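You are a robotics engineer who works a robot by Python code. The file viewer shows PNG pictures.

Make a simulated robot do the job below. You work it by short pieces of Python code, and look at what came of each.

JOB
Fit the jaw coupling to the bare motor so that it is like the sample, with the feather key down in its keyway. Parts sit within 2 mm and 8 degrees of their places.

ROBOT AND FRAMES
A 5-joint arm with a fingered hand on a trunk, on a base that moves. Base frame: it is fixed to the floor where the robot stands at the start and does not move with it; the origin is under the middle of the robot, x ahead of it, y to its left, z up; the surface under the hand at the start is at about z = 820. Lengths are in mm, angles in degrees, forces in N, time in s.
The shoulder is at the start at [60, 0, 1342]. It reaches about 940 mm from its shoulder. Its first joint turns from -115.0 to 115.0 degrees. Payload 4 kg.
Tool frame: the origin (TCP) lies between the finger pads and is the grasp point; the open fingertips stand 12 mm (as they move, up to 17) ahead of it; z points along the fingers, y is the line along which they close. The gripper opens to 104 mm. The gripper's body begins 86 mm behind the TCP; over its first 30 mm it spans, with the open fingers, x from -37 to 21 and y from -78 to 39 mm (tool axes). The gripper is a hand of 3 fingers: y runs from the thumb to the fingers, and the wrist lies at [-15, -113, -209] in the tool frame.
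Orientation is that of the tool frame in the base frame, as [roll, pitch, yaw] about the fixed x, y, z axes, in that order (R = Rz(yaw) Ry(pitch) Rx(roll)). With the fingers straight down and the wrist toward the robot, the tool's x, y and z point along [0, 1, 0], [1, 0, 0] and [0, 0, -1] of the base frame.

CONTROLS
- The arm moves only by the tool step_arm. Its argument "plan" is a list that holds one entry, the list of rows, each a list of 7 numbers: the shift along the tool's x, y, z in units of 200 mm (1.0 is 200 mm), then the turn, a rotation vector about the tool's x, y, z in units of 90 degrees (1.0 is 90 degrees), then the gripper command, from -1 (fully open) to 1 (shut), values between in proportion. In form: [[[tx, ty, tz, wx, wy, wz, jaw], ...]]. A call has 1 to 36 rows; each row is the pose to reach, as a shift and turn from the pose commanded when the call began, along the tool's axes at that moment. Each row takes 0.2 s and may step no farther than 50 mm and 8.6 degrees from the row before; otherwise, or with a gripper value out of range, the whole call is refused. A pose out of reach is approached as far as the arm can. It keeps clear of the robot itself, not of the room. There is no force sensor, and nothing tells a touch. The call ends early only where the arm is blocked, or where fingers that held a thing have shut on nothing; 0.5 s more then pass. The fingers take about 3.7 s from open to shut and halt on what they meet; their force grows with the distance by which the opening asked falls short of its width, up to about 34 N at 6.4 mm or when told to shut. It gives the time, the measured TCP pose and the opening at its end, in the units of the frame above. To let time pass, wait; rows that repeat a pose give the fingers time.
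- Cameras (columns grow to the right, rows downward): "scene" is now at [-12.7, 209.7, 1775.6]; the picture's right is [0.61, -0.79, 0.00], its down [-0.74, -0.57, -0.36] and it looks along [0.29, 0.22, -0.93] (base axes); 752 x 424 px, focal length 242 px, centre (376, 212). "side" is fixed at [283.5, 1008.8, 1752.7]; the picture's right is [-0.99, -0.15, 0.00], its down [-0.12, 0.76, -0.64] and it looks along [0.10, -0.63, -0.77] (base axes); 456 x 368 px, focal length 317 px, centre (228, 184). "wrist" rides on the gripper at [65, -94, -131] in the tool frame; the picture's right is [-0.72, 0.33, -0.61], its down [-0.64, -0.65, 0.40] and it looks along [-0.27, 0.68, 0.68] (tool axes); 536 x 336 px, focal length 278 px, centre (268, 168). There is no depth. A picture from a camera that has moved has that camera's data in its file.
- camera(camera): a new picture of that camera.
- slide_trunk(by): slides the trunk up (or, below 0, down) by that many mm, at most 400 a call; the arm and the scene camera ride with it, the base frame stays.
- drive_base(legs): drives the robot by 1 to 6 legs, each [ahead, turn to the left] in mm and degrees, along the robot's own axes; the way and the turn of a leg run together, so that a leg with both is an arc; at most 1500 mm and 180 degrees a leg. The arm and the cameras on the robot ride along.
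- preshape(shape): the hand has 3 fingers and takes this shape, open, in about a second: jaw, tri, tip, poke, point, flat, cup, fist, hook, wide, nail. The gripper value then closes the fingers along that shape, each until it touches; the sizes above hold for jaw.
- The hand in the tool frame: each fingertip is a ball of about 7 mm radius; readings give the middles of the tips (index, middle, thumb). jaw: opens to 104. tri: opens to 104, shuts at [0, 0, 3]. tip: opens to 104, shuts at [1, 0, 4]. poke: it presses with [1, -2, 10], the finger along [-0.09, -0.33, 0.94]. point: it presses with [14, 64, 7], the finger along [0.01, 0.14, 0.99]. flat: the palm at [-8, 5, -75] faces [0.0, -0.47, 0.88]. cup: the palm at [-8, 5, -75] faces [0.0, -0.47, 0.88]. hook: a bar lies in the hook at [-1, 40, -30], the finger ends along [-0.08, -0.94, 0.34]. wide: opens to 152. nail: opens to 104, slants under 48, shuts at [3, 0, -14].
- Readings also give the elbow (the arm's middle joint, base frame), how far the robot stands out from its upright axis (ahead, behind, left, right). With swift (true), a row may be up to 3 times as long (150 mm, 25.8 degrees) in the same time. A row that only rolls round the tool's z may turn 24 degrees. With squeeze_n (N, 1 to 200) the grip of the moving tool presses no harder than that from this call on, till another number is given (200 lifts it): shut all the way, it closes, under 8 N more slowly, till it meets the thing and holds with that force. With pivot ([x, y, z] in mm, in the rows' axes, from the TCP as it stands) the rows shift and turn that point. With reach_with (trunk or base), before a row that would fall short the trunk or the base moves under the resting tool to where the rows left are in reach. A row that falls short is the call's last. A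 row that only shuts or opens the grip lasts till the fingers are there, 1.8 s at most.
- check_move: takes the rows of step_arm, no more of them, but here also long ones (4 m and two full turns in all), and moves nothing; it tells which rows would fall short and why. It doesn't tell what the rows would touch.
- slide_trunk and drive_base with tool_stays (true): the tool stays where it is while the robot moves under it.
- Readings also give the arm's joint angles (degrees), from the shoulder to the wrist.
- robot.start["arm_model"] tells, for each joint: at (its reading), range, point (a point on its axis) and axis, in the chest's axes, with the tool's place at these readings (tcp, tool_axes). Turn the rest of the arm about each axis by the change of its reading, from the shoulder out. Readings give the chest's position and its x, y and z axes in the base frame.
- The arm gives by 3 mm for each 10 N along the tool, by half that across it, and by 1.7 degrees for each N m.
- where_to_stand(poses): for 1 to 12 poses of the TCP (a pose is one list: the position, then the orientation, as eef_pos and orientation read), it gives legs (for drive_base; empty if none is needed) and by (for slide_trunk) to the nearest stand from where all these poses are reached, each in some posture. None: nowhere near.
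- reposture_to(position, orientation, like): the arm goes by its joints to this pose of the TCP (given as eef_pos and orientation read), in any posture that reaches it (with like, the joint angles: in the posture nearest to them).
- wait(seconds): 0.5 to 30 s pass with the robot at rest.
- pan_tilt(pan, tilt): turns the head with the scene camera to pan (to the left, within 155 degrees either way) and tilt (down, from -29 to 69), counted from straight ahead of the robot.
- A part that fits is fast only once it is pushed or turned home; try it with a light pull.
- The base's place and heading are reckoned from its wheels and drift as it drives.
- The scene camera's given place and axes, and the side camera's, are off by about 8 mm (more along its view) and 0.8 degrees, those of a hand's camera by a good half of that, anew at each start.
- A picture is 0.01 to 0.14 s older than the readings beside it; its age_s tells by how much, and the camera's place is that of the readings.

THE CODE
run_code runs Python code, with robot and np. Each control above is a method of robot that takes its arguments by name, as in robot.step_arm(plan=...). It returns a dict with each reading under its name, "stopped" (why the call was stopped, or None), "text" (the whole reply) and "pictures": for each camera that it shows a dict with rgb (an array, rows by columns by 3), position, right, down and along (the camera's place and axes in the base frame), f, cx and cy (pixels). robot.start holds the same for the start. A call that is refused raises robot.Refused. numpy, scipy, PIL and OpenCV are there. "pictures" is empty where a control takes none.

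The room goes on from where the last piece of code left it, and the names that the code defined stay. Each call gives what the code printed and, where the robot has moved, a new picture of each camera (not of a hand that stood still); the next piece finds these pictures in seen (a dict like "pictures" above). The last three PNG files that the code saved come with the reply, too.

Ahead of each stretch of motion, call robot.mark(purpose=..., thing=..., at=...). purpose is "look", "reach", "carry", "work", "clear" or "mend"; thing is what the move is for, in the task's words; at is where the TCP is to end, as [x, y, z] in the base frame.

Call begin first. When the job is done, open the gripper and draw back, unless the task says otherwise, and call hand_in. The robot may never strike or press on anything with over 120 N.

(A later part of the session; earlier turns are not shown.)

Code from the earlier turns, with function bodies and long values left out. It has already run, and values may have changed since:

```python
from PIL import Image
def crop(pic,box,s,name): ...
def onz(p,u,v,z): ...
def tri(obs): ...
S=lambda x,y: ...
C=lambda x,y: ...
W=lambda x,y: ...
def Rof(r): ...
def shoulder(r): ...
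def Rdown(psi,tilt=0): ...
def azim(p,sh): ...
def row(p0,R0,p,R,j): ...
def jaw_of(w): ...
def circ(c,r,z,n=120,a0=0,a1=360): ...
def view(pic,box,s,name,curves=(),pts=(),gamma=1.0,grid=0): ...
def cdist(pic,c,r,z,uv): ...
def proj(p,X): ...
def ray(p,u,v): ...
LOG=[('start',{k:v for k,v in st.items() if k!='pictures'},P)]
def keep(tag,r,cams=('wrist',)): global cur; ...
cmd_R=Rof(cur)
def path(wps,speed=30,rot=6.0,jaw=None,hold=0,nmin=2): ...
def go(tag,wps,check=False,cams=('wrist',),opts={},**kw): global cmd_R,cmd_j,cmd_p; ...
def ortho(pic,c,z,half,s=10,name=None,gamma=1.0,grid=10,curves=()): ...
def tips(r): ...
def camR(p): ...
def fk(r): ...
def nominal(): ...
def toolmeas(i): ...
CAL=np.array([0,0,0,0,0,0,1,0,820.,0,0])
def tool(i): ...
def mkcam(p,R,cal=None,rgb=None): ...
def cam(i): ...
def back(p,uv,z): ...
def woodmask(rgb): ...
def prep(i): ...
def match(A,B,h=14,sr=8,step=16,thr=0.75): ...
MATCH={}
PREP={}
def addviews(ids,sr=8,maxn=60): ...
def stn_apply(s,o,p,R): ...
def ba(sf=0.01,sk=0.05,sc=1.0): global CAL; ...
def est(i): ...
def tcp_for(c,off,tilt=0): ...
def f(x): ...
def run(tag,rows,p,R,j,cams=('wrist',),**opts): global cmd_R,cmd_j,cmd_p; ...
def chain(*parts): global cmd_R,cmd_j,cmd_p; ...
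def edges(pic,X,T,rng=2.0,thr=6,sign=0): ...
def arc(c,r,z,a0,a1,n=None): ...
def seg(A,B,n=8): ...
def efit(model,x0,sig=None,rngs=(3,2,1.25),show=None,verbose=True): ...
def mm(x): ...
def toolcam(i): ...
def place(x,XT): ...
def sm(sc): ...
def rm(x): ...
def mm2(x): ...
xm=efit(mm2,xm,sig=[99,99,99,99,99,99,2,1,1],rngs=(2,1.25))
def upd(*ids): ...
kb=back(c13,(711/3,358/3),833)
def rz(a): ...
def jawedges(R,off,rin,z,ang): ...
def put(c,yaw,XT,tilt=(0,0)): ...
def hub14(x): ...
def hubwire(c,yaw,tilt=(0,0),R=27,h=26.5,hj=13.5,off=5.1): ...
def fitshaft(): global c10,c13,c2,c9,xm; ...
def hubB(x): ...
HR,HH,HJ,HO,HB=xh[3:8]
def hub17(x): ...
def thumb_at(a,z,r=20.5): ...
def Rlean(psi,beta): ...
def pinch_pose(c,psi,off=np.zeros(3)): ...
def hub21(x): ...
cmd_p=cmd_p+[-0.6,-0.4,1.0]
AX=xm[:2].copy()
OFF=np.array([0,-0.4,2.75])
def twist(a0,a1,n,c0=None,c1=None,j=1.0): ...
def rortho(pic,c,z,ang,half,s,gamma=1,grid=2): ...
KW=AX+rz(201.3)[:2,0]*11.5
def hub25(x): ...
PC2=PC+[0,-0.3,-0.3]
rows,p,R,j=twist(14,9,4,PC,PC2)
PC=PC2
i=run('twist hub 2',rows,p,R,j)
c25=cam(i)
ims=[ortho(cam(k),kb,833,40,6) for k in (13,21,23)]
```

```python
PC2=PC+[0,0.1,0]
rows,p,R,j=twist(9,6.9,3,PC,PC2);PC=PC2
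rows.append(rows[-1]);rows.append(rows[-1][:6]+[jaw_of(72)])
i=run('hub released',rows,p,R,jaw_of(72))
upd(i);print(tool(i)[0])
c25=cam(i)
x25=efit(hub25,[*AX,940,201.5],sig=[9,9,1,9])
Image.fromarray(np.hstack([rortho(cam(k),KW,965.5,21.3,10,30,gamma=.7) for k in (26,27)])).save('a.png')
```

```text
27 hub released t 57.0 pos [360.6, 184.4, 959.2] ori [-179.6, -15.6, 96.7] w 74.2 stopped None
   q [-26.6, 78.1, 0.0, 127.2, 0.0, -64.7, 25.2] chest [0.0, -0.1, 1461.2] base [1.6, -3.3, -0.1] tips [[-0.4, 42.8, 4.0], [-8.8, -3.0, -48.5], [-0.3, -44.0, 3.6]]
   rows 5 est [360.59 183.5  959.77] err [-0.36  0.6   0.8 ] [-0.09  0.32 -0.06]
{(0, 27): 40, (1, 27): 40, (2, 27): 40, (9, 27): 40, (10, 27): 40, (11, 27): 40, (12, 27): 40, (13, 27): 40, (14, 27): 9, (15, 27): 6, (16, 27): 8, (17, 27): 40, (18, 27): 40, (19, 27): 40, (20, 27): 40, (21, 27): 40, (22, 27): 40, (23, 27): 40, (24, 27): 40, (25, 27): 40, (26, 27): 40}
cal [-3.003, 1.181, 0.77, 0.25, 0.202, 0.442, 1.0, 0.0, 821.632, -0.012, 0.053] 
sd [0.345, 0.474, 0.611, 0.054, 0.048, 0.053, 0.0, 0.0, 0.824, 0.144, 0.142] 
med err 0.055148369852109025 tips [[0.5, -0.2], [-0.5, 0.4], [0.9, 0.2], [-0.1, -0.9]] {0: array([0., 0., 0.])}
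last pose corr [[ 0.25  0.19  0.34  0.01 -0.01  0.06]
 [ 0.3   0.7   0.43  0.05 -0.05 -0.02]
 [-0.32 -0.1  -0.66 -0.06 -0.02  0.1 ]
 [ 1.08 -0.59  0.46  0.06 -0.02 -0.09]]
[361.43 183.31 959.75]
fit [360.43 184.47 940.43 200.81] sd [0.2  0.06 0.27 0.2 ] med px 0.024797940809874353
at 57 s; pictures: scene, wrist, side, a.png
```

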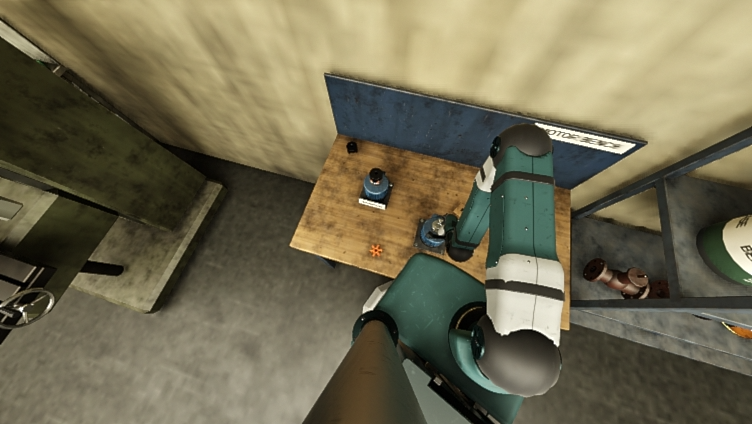

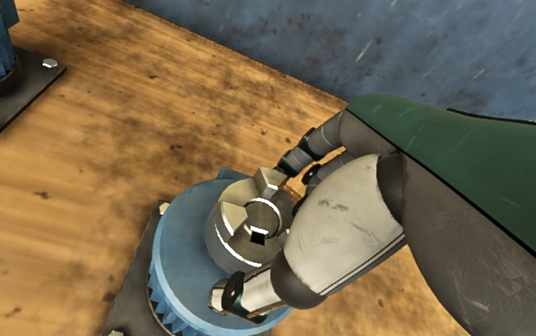

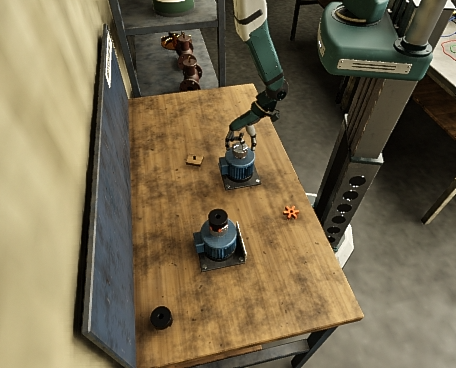

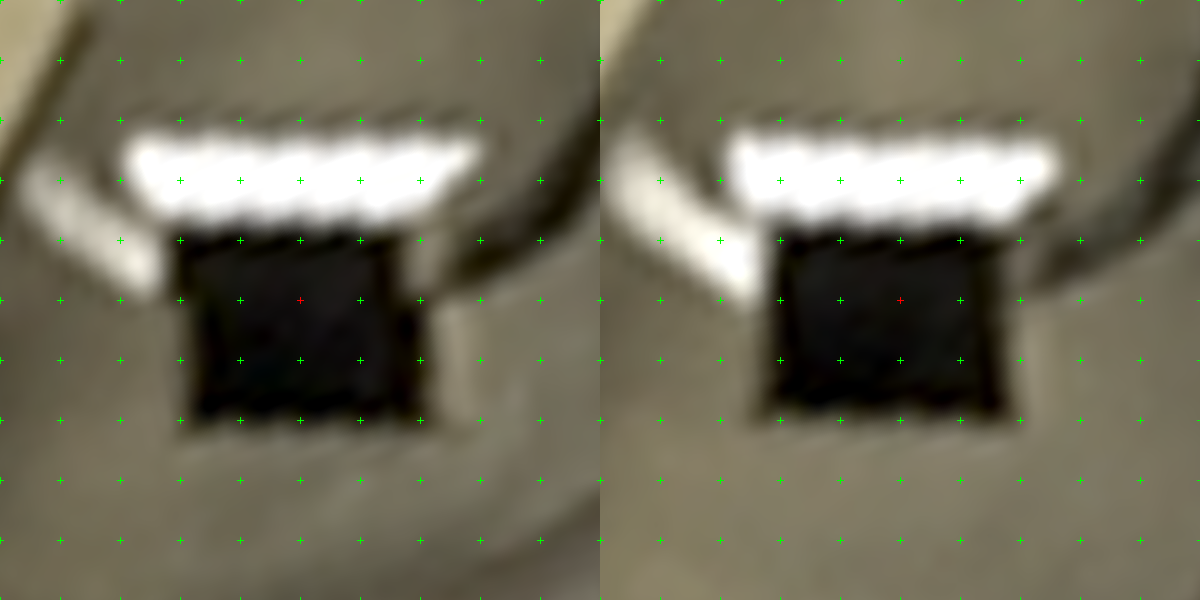

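```python
cmd_p=cmd_p+[0.3,0.1,0.6]
OFF=np.array([0.5,0,3.5])
pk,Rk,b=pinch_pose([546,141,846],0,OFF);print(pk,b)
robot.mark(purpose='reach',thing='feather key',at=pk.round(1).tolist())
rows,p,R,j=chain(([(cmd_p+[0,0,40],cmd_R)],dict(speed=16)),
                 ([pinch_pose([440,168,1000],4,OFF)[:2],pinch_pose([520,148,950],1,OFF)[:2],(pk+[0,0,40],Rk)],dict(speed=28,jaw=jaw_of(36))))
print(robot.check_move(plan=[rows])['text'])
i=run('over key',rows,p,R,j)
# keep the fit small
for k in (10,11,18,23,26):
    PREP.pop(k)
    for m in [m for m in MATCH if k in m]: MATCH.pop(m)
upd(i);print(tool(i)[0])
view(cam(i),(160,170,300,290),8,'a.png');
ortho(cam(i),kb,833,40,11,'b.png',gamma=.7);
```

```text
[546.   139.89 849.36] 10.229728880432914
every row is in reach
fingertips at the last pose, as now bent (base frame): [[589.0, 140.0, 884.0], [542.0, 122.0, 935.0], [502.0, 140.0, 886.0]]
28 over key t 60.6 pos [543.8, 138.9, 888.9] ori [-179.6, -10.2, 89.7] w 38.5 stopped None
   q [-13.2, 86.1, 0.0, 93.2, 0.0, -37.1, 16.8] chest [-0.2, -0.2, 1461.2] base [1.6, -3.3, -0.1] tips [[-0.2, 25.3, 4.2], [-8.8, -4.2, -47.3], [-0.2, -26.2, 2.9]]
   rows 15 est [544.01 138.75 889.1 ] err [-1.99 -1.14 -0.26] [-0.02  0.39 -0.17]
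{(0, 28): 40, (1, 28): 39, (2, 28): 17, (9, 28): 40, (12, 28): 38, (13, 28): 40, (14, 28): 5, (17, 28): 40, (19, 28): 40, (20, 28): 40, (21, 28): 40, (22, 28): 15, (25, 28): 40, (27, 28): 40}
cal [-3.02, 1.208, 0.697, 0.26, 0.158, 0.453, 1.0, 0.0, 821.686, -0.022, 0.064] 
sd [0.357, 0.482, 0.619, 0.054, 0.047, 0.052, 0.0, 0.0, 0.79, 0.173, 0.149] 
med err 0.06252534232866117 tips [[0.6, -0.1], [-0.4, 0.5], [1.0, 0.4], [0.0, -0.8]] {0: array([0., 0., 0.])}
last pose corr [[ 0.21  0.22  0.33  0.02 -0.04  0.07]
 [ 0.19  0.68  0.36  0.04 -0.05 -0.02]
 [ 0.98 -0.61  0.37  0.05 -0.01 -0.09]
 [-0.04 -0.16  0.09  0.02  0.    0.05]]
[543.87 138.71 888.91]
at 61 s; pictures: scene, wrist, side, a.png, b.png
```

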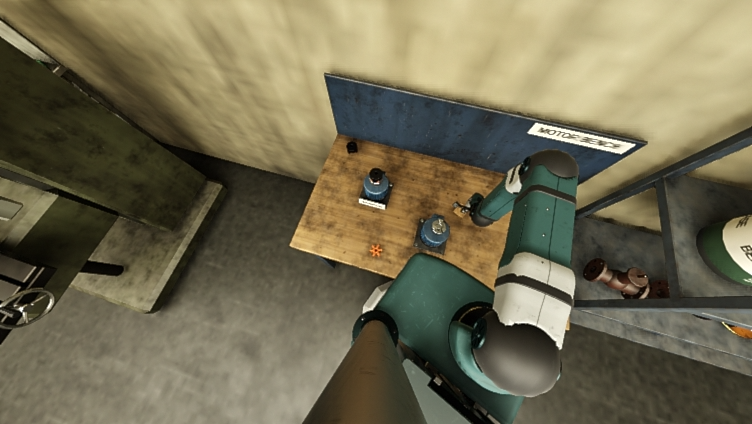

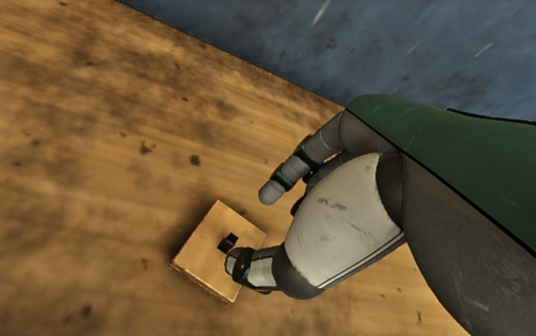

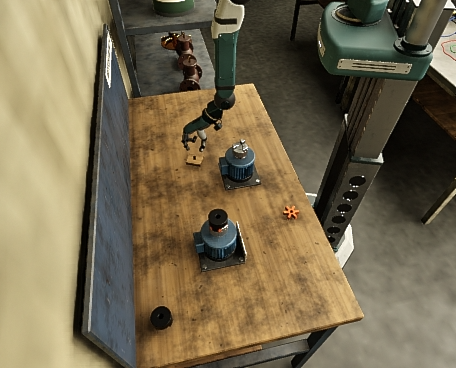

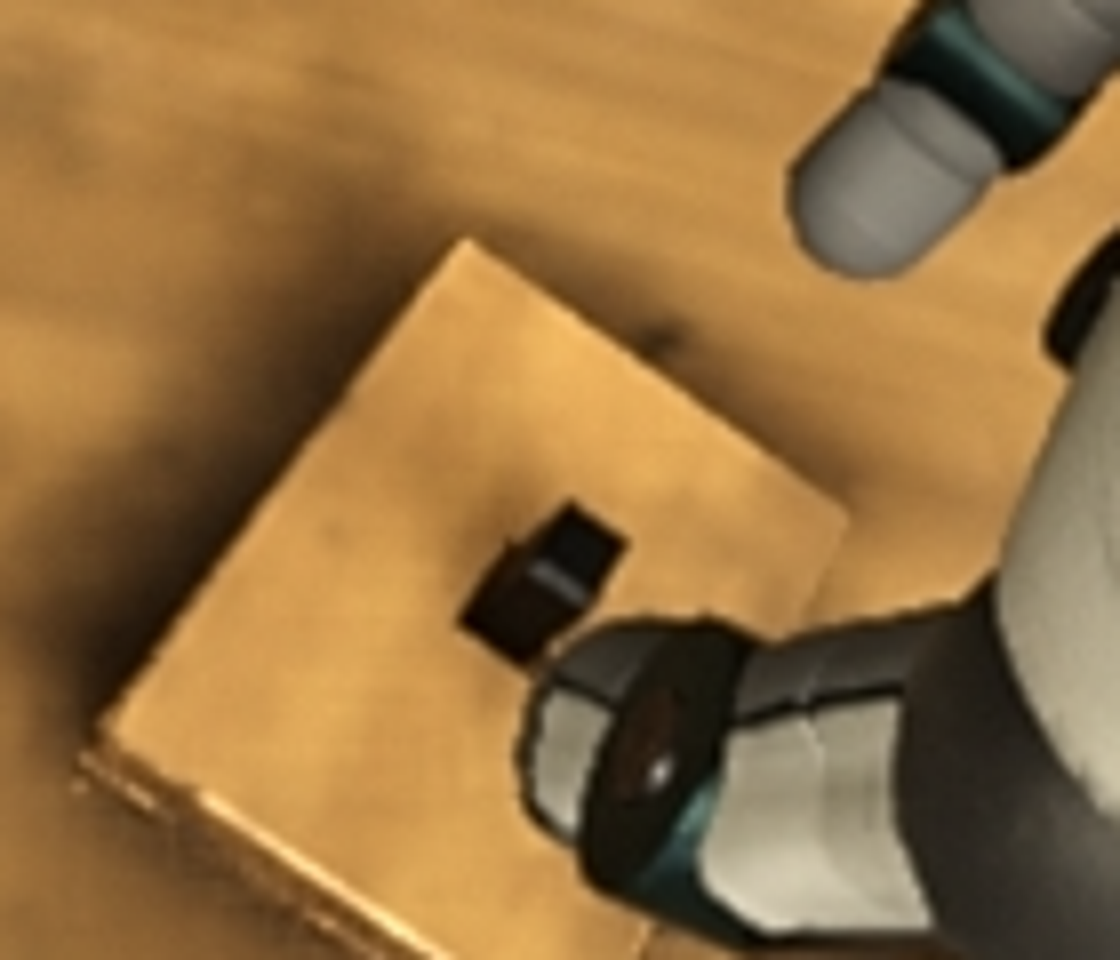

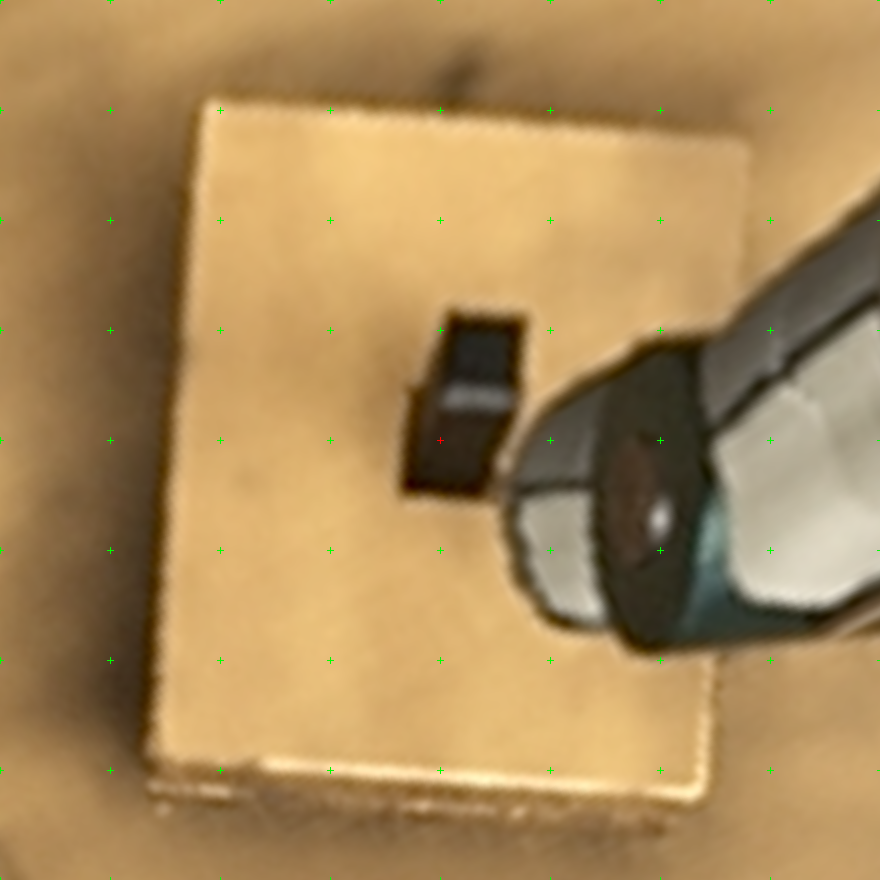

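```python
c13,c28,c22=cam(13),cam(28),cam(22)
print(tri([(c28,232.2,239.0),(c13,242.9,114.4)]))
print('block corners',tri([(c28,160+466/8,170+238/8),(c13,210+395/14,95+85/14)]),tri([(c28,160+100/8,170+725/8),(c13,210+68/14,95+255/14)]))
def kedges(w,d,z0,z1):
    """key along z, x = depth d, y = width w"""
    E={}
    for nm,(sx,sy) in dict(fl=(1,1),fr=(1,-1),nl=(-1,1),nr=(-1,-1)).items(): E[nm]=seg([sx*d/2,sy*w/2,z0],[sx*d/2,sy*w/2,z1],8)
    return E
def keym(x):
    c=[x[0],x[1],0];w=x[4];d=x[5];zt=x[2]
    E=kedges(w,d,839,zt-1.5);far=seg([d/2,-w/2+1,zt-.3],[d/2,w/2-1,zt-.3],6);rt=seg([-d/2+1,-w/2,zt-.3],[d/2-1,-w/2,zt-.3],6)
    return [(c28,*put(c,x[3],a)) for a in (far,rt,E['fl'],E['nr'])]+[(c13,*put(c,x[3],a)) for a in (far,E['nl'],E['fr'])]+[(c22,*put(c,x[3],a)) for a in (E['nl'],)]
xk=efit(keym,[547,141.5,848,-4.3,6.5,6.5],sig=[3,3,3,1,1,.3],rngs=(1.5,1.25),show='a.png')
```

```text
(array([546.36, 141.44, 848.72]), [array([-0.01,  0.  ]), array([0.01, 0.  ])])
block corners (array([576.98, 163.68, 833.9 ]), [array([-0.61, -0.04]), array([0.29, 0.12])]) (array([518.49, 167.93, 833.71]), [array([0.87, 0.12]), array([-0.36, -0.21])])
fit [545.91 141.33 849.9   -3.88   6.79   7.15] sd [0.24 0.08 0.42 0.81 0.12 0.37] med px 0.12464546749622066
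at 61 s; pictures: none, as the robot has not moved
```

```python
cmd_p=cmd_p+[-1.5,-0.9,-0.3]
OFF=np.array([0.0,-0.3,3.6])
KEY=np.array([546.1,141.4,845.0])
pk,Rk,b=pinch_pose(KEY,0,OFF);print(pk,b)
rows,p,R,j=chain(([(pk,Rk)],dict(speed=10,jaw=jaw_of(24))))
i=run('at key',rows,p,R,j)
upd(i);print(tool(i)[0])
def keywire(c,yaw,tilt=(0,0),L=24,w=6.8):
    """c = centre of the top"""
    h=w/2;sq=np.array([[h,h,0],[h,-h,0],[-h,-h,0],[-h,h,0],[h,h,0.]]);Ls=[sq,sq-[0,0,L]]+[np.array([s,s-[0,0,L]]) for s in sq[:4]]
    return [put(c,yaw,(a,a),tilt)[0] for a in Ls]
def wtips(i): return tool(i)[0]+np.array(LOG[i][1]['fingertips'])@tool(i)[1].T
print(wtips(i))
view(cam(i),(200,170,310,280),9,'a.png',keywire([546.1,141.4,849.3],-4),pts=wtips(i)[[0,2]]);
```

```text
[546.4  140.76 848.54] 10.294218495708611
29 at key t 62.0 pos [548.0, 140.4, 847.4] ori [-179.6, -10.2, 89.8] w 25.5 stopped None
   q [-13.3, 93.1, 0.0, 85.0, 0.0, -36.0, 16.9] chest [0.0, 0.0, 1461.2] base [1.6, -3.3, -0.1] tips [[0.2, 19.5, 4.0], [-8.8, -4.2, -47.3], [-0.3, -20.1, 3.0]]
   rows 6 est [547.24 140.75 848.04] err [ 0.84 -0.01 -0.5 ] [-0.07  0.42 -0.15]
{(0, 29): 23, (1, 29): 19, (2, 29): 7, (9, 29): 22, (12, 29): 15, (13, 29): 40, (17, 29): 17, (19, 29): 16, (20, 29): 30, (21, 29): 40, (22, 29): 14, (25, 29): 40, (27, 29): 40, (28, 29): 40}
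cal [-3.005, 1.338, 0.754, 0.274, 0.136, 0.451, 1.0, 0.0, 821.383, -0.059, 0.032] 
sd [0.349, 0.471, 0.612, 0.051, 0.045, 0.05, 0.0, 0.0, 0.755, 0.167, 0.141] 
med err 0.06505420314661543 tips [[0.7, 0.0], [-0.3, 0.7], [1.1, 0.5], [0.1, -0.7]] {0: array([0., 0., 0.])}
last pose corr [[ 0.2   0.72  0.32  0.03 -0.05 -0.03]
 [ 0.98 -0.56  0.33  0.04 -0.01 -0.1 ]
 [ 0.08 -0.08 -0.03  0.01  0.01  0.05]
 [-0.23 -0.26  1.16  0.05 -0.04  0.08]]
[546.9  140.68 848.61]
[[566.37 141.57 844.58]
 [542.98 123.6  893.61]
 [526.78 140.95 845.73]]
at 62 s; pictures: scene, wrist, side, a.png
```

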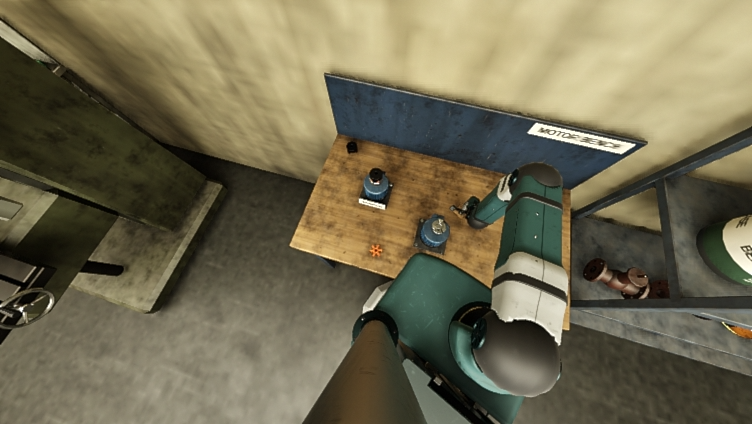

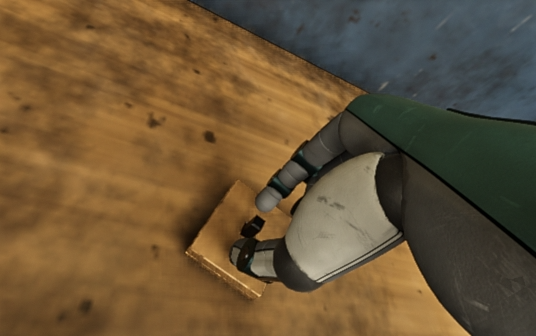

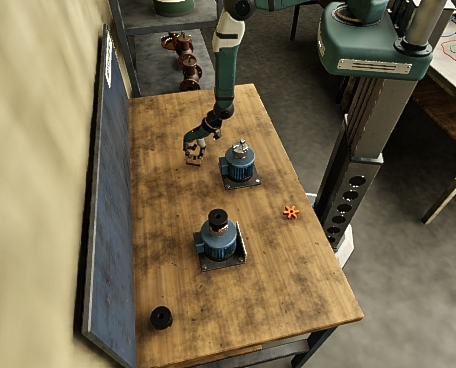

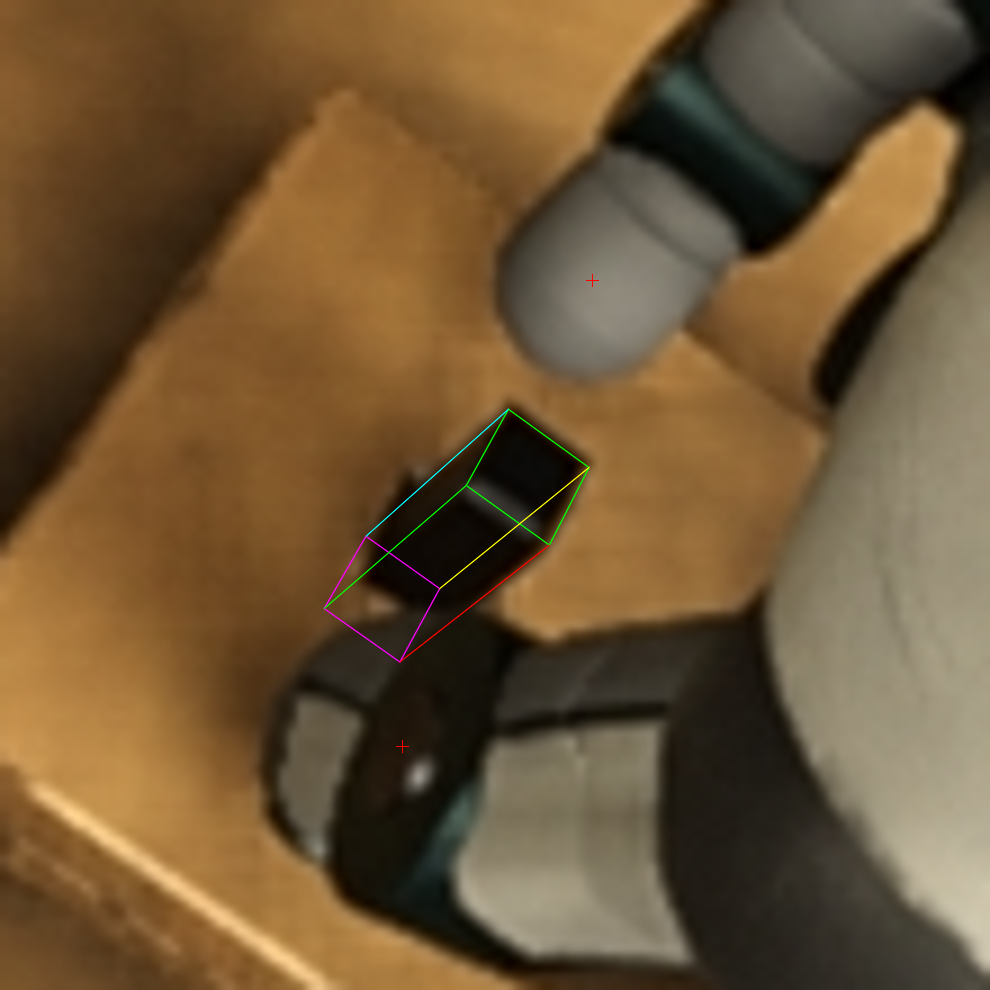

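```python
i=run('pinch key',[[0,0,0,0,0,0,1.0]],cmd_p,cmd_R,1.0,squeeze_n=6)
upd(i);print(tool(i)[0]);print(wtips(i))
Image.fromarray(np.hstack([view(cam(i),(220,185,290,265),10,None,keywire([546.1,141.4,849.3],-4),pts=wtips(i)[[0,2]],gamma=.6),view(cam(i),(220,185,290,265),10,None,gamma=.6)])).save('k1.png')
```

```text
30 pinch key t 63.7 pos [548.1, 140.4, 847.6] ori [-179.7, -10.3, 89.9] w 4.1 stopped None
   q [-13.3, 93.0, 0.0, 85.1, 0.0, -36.0, 16.9] chest [0.0, -0.1, 1461.2] base [1.6, -3.3, -0.1] tips [[1.2, 6.6, 3.3], [-8.6, -2.9, -52.1], [0.3, -12.1, 2.1]]
   rows 1 est [547.39 140.78 848.42] err [ 0.99  0.02 -0.12] [-0.02  0.35 -0.11]
{(0, 30): 23, (1, 30): 19, (2, 30): 8, (9, 30): 22, (12, 30): 16, (13, 30): 40, (17, 30): 17, (19, 30): 16, (20, 30): 30, (21, 30): 40, (22, 30): 14, (25, 30): 40, (27, 30): 40, (28, 30): 40, (29, 30): 40}
cal [-2.967, 1.363, 0.782, 0.286, 0.134, 0.445, 1.0, 0.0, 821.214, -0.072, 0.022] 
sd [0.343, 0.463, 0.607, 0.049, 0.044, 0.049, 0.0, 0.0, 0.731, 0.162, 0.135] 
med err 0.06718122196878457 tips [[0.8, 0.1], [-0.3, 0.8], [1.2, 0.6], [0.2, -0.6]] {0: array([0., 0., 0.])}
last pose corr [[ 0.99 -0.54  0.31  0.04 -0.01 -0.09]
 [ 0.19 -0.01 -0.1   0.01  0.    0.04]
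 [-0.1  -0.18  1.07  0.05 -0.05  0.07]
 [-0.31 -0.26  0.83  0.01 -0.02  0.03]]
[546.97 140.73 848.51]
[[553.55 142.49 845.44]
 [544.33 122.97 898.25]
 [534.86 141.42 846.56]]
at 64 s; pictures: scene, wrist, side, k1.png
```

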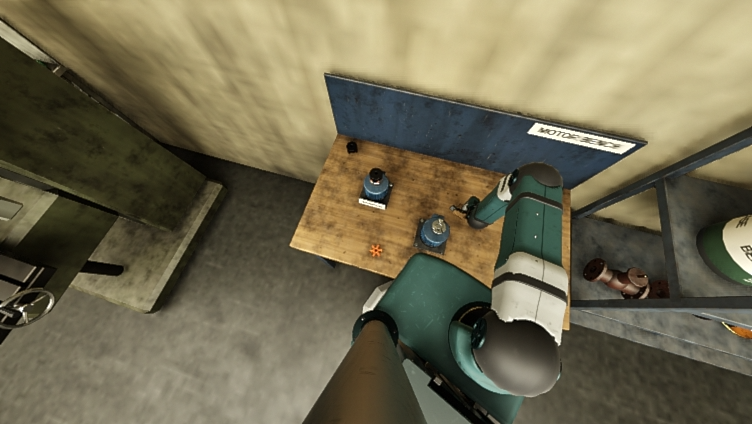

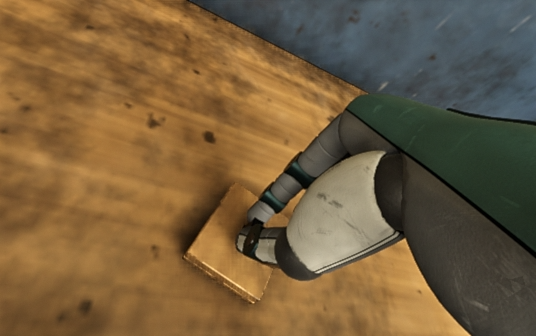

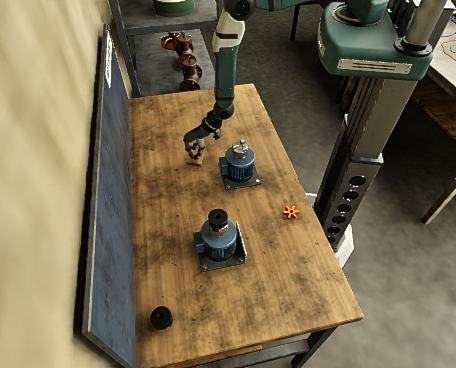

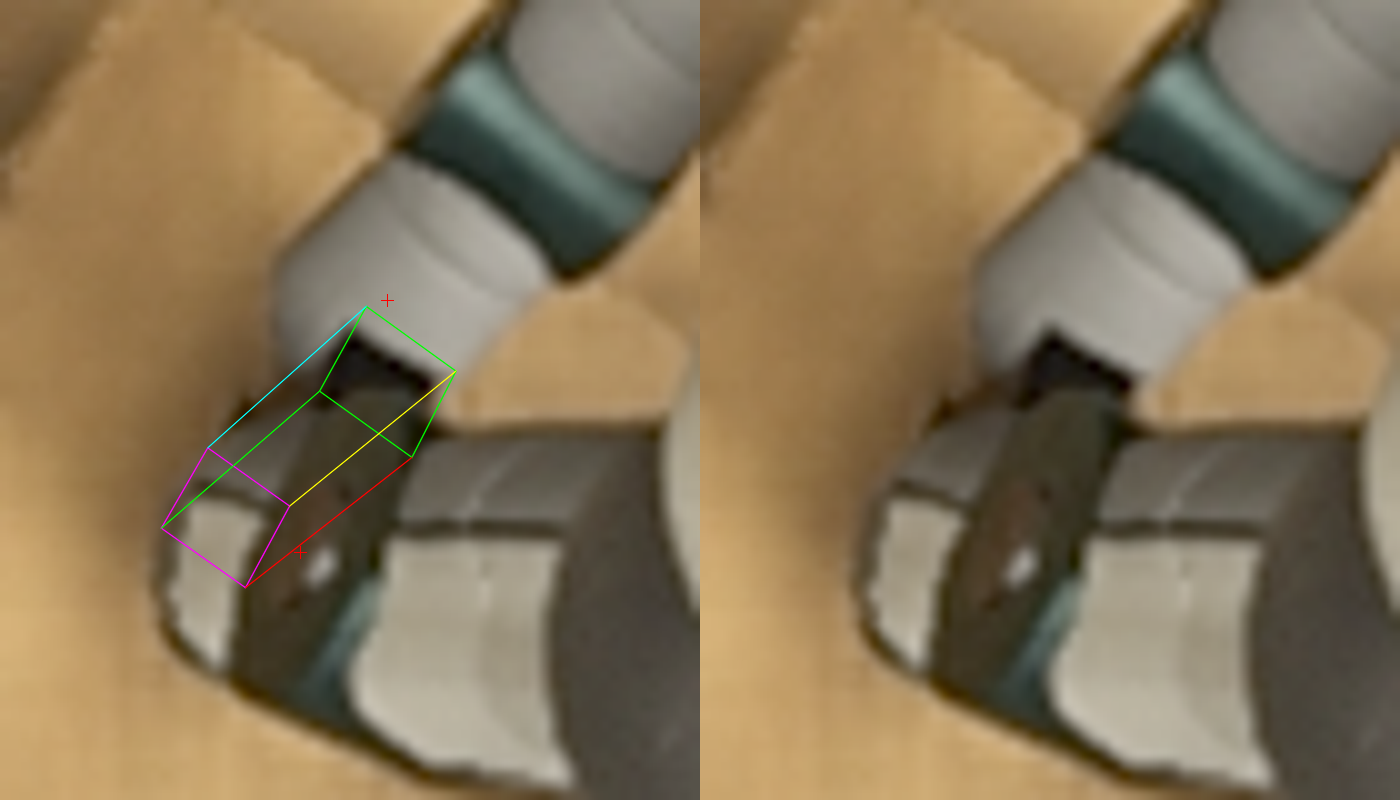

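```python
def blockfit(i,show=None):
    c=cam(i)
    def m(x):
        z=CAL[8]+12
        return [(c,*put([x[0],x[1],0],x[2],a)) for a in (seg([-25,x[4],z],[27,x[4],z],20),seg([x[3],23,z],[x[3],12,z],6),seg([-x[3],23,z],[-x[3],-20,z],16))]
    return efit(m,[546.3,141.4,-4.3,30,25],sig=[5,5,5,.01,.01],rngs=(4,2,1.25),show=show)
b29=blockfit(29);b30=blockfit(30)
Image.fromarray(np.hstack([ortho(cam(k),[546.3,141.4],833.3,38,9,gamma=.7,grid=5) for k in (29,30)])).save('k2.png')
Image.fromarray(np.hstack([ortho(cam(k),[546.3,141.4],849.3,14,25,gamma=.5,grid=2) for k in (29,30)])).save('k3.png')
```

```text
fit [546.37 141.61  -4.19  30.    25.  ] sd [0.05 0.07 0.16 0.01 0.01] med px 0.11981141317170735
fit [544.02 141.6   -3.19  30.    25.  ] sd [0.05 0.07 0.17 0.01 0.01] med px 0.11809732490399254
at 64 s; pictures: k2.png, k3.png
```

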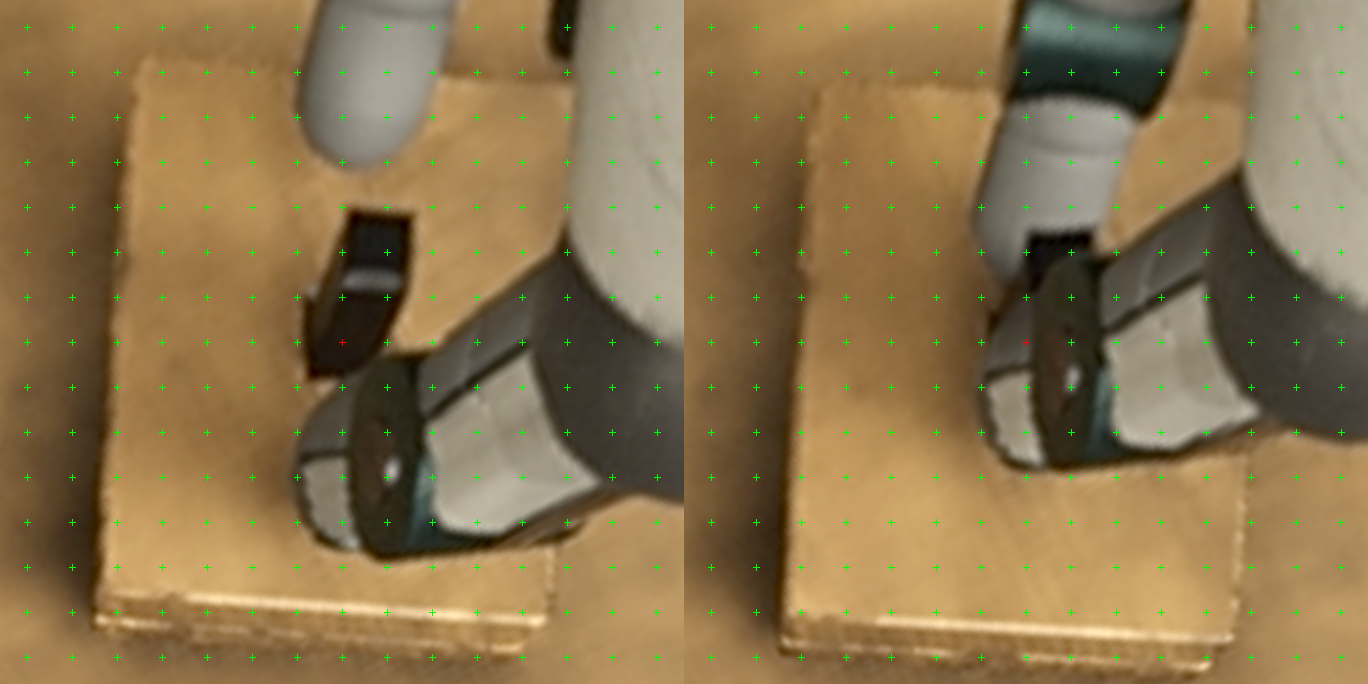

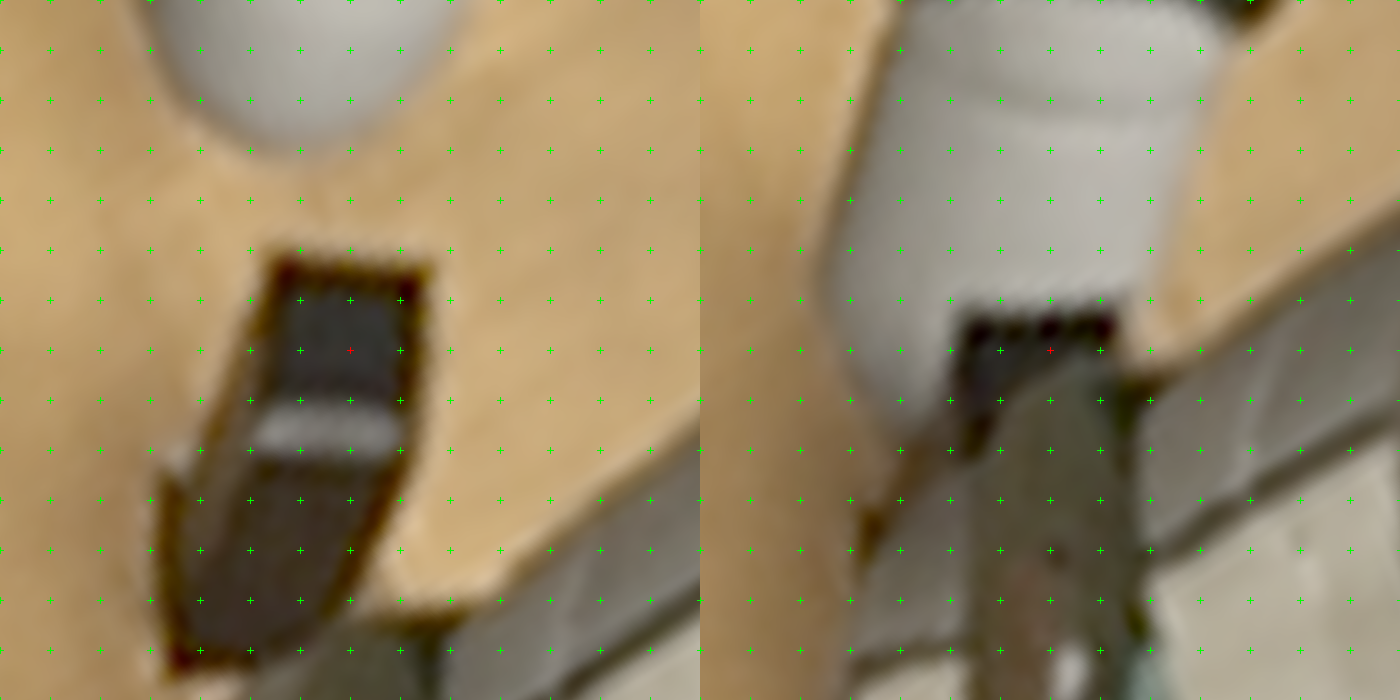

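```python
robot.mark(purpose='carry',thing='feather key',at=[352,181,978])
rows,p,R,j=chain(([(cmd_p+[0,0,28],cmd_R)],dict(speed=6)))
i=run('lift key',rows,p,R,j,cams=('wrist','side','scene'))
upd(i);print(tool(i)[0]);print(wtips(i))
dz=tool(i)[0]-tool(30)[0]
Image.fromarray(np.hstack([view(cam(i),(220,185,290,265),10,None,keywire(np.array([544.45,141.9,849.3])+dz,2.5,(0,2.5)),pts=wtips(i)[[0,2]],gamma=.6),view(cam(i),(220,185,290,265),10,None,gamma=.6)])).save('k1.png')
view(LOG[i][2]['side'],(175,128,215,172),22,'k2.png');
```

```text
31 lift key t 65.2 pos [547.9, 141.9, 875.6] ori [-179.7, -10.3, 89.9] w 3.5 stopped None
   q [-13.4, 88.4, 0.0, 90.2, 0.0, -36.6, 17.0] chest [0.0, -0.1, 1461.2] base [1.6, -3.3, -0.1] tips [[1.2, 6.6, 3.3], [-9.0, -3.0, -57.9], [0.1, -12.0, 3.3]]
   rows 6 est [547.92 141.48 875.89] err [ 1.52  0.72 -0.65] [ 0.03  0.27 -0.09]
{(0, 31): 40, (1, 31): 37, (2, 31): 16, (9, 31): 40, (12, 31): 39, (13, 31): 40, (14, 31): 5, (17, 31): 40, (19, 31): 40, (20, 31): 40, (21, 31): 40, (22, 31): 15, (25, 31): 40, (27, 31): 40, (28, 31): 40, (29, 31): 40, (30, 31): 40}
cal [-3.003, 1.446, 0.867, 0.289, 0.129, 0.443, 1.0, 0.0, 821.029, -0.106, 0.044] 
sd [0.337, 0.456, 0.603, 0.047, 0.042, 0.047, 0.0, 0.0, 0.715, 0.158, 0.127] 
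med err 0.0708673592145331 tips [[0.8, 0.1], [-0.3, 0.8], [1.2, 0.6], [0.2, -0.5]] {0: array([0., 0., 0.])}
last pose corr [[ 0.33  0.07 -0.12  0.01 -0.    0.04]
 [ 0.05 -0.1   1.03  0.06 -0.06  0.07]
 [-0.15 -0.19  0.82  0.02 -0.02  0.03]
 [-0.75 -0.44  0.09 -0.01  0.04  0.01]]
[547.14 141.07 875.47]
[[553.72 142.84 872.4 ]
 [544.41 121.86 930.84]
 [535.12 141.78 872.3 ]]
at 65 s; pictures: scene, wrist, side, k1.png, k2.png
```

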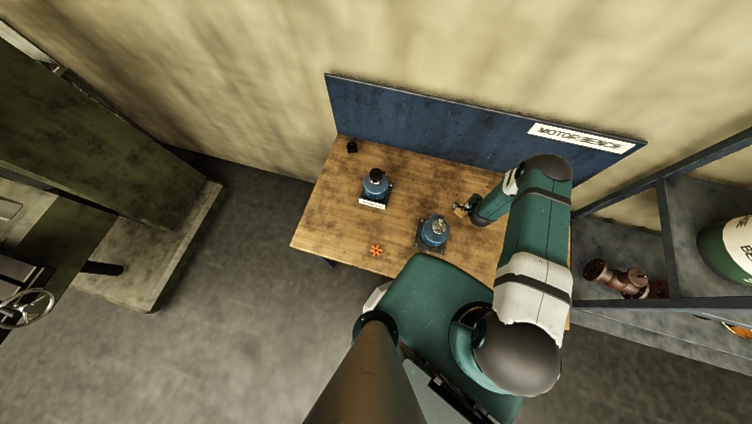

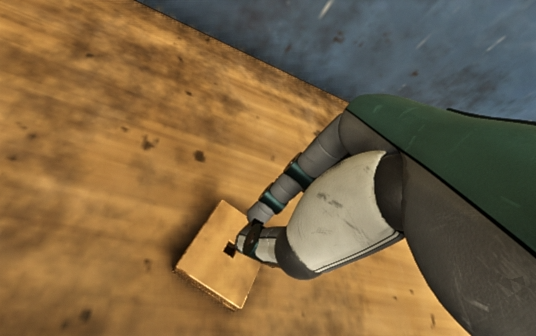

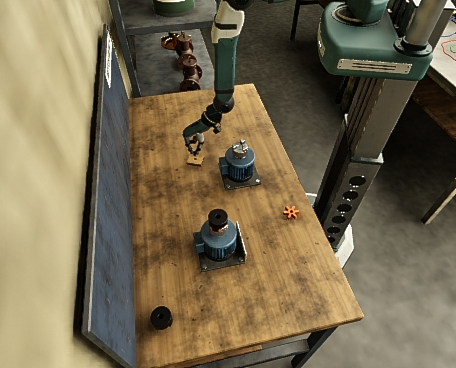

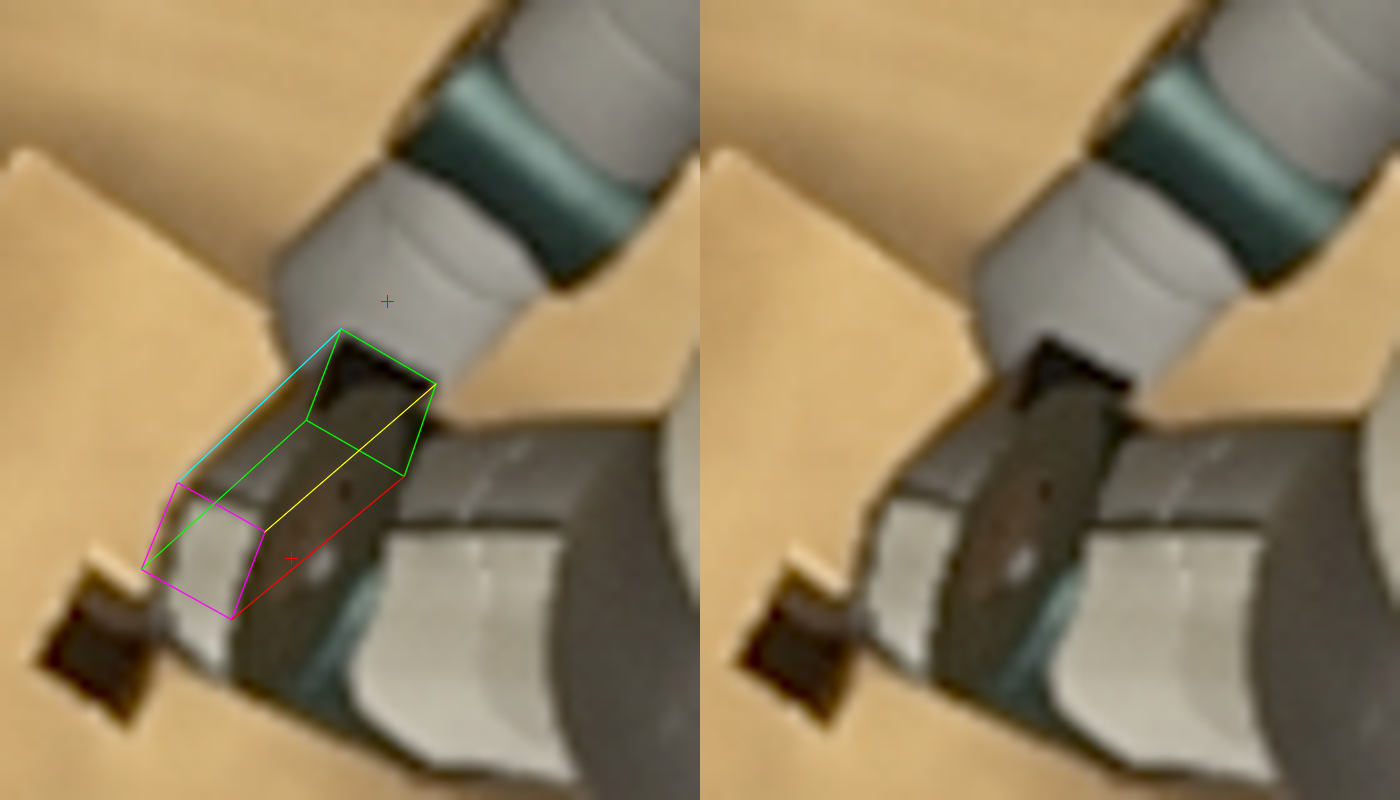

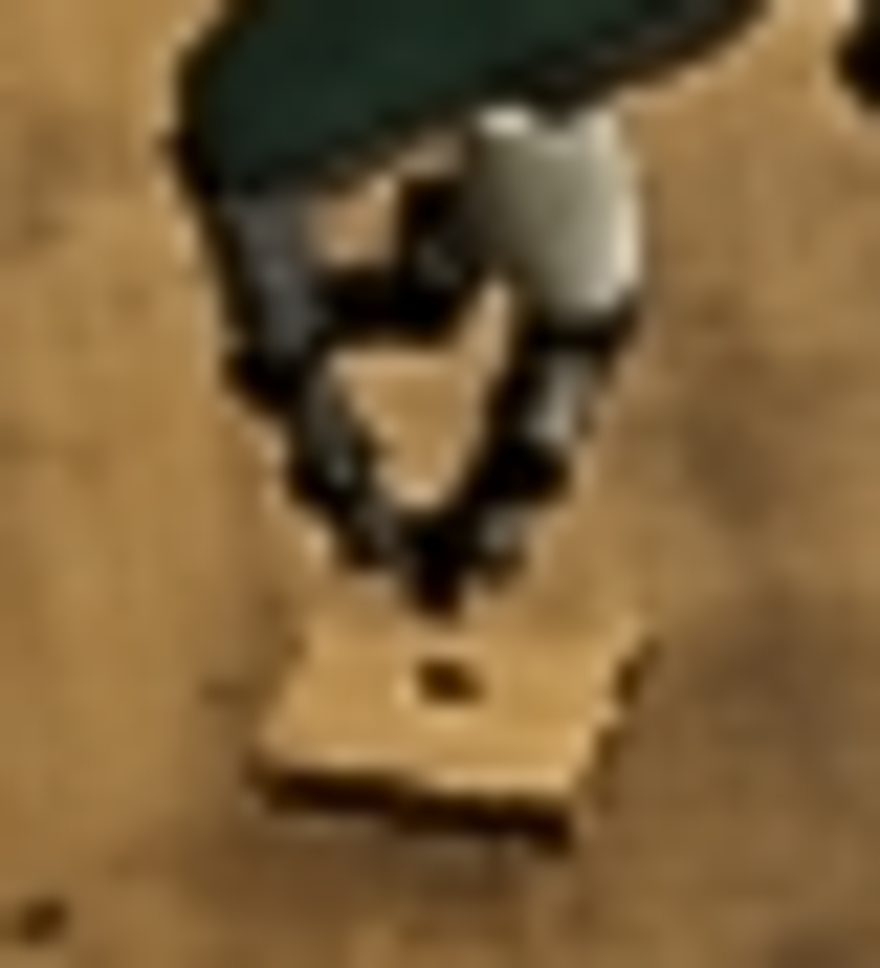

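```python
sd=LOG[31][2]['side'];b31=blockfit(31)
g=np.mean([robot.camera(camera='side')['pictures']['side']['rgb'].astype(float) for _ in range(3)]+[sd['rgb'].astype(float)],0)@[.3,.59,.11]
print(np.arange(189,202));print(g[150:162,189:202].round().astype(int))
ktop=np.array([544.3,141.9,849.3])+dz
print('socket',proj(sd,[b31[0],b31[1],833]),'key top',proj(sd,ktop),'bottom',[proj(sd,ktop-[0,0,L]) for L in (18,21,24)],'per mm x',proj(sd,ktop+[1,0,0])-proj(sd,ktop),'y',proj(sd,ktop+[0,1,0])-proj(sd,ktop))
sc_=LOG[31][2]['scene'];u=proj(sc_,ktop).astype(int)
view(sc_,(u[0]-15,u[1]-15,u[0]+15,u[1]+15),28,'k1.png',gamma=.7);
ortho(cam(31),b31[:2],833,12,35,'k2.png',gamma=.45,grid=2);print(cam(31)['position']-[*b31[:2],833])
```

```text
fit [543.72 141.3   -3.56  30.    25.  ] sd [0.05 0.06 0.15 0.01 0.01] med px 0.12463927436539106
[189 190 191 192 193 194 195 196 197 198 199 200 201]
[[  6   9  27  93 159 163  76   9   4  14  24  69 135]
 [ 76  14  48  66  50  40  13  13  60  83 112 141 134]
 [162  54  23  58  20   1   7  20  89  89 142 131 129]
 [145  71  27  43  43   3   2  16  38  62 136 126 127]
 [124 112 120 118  57   4  14  79  66 103 128 124 121]
 [125 128 126 122  82  26  32 129 128 130 118 116 123]
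 [147 139 130 129 140 115 100 132 139 135 125 124 128]
 [154 153 147 151 155 152 159 161 152 148 145 144 149]
 [147 147 145 142 146  58  53 114 156 152 158 156 158]
 [150 147 147 145 176  77  49  80 148 146 151 155 160]
 [153 152 152 149 157 164 168 159 155 147 148 152 156]
 [145 149 150 148 154 156 159 159 158 159 161 166 175]]
socket [196.6  157.75] key top [195.56 150.17] bottom [array([195.92, 153.43]), array([195.98, 153.97]), array([196.03, 154.5 ])] per mm x [-0.25 -0.03] y [-0.05  0.18]
[-87.93  37.95 182.07]
at 65 s; pictures: k1.png, k2.png
```

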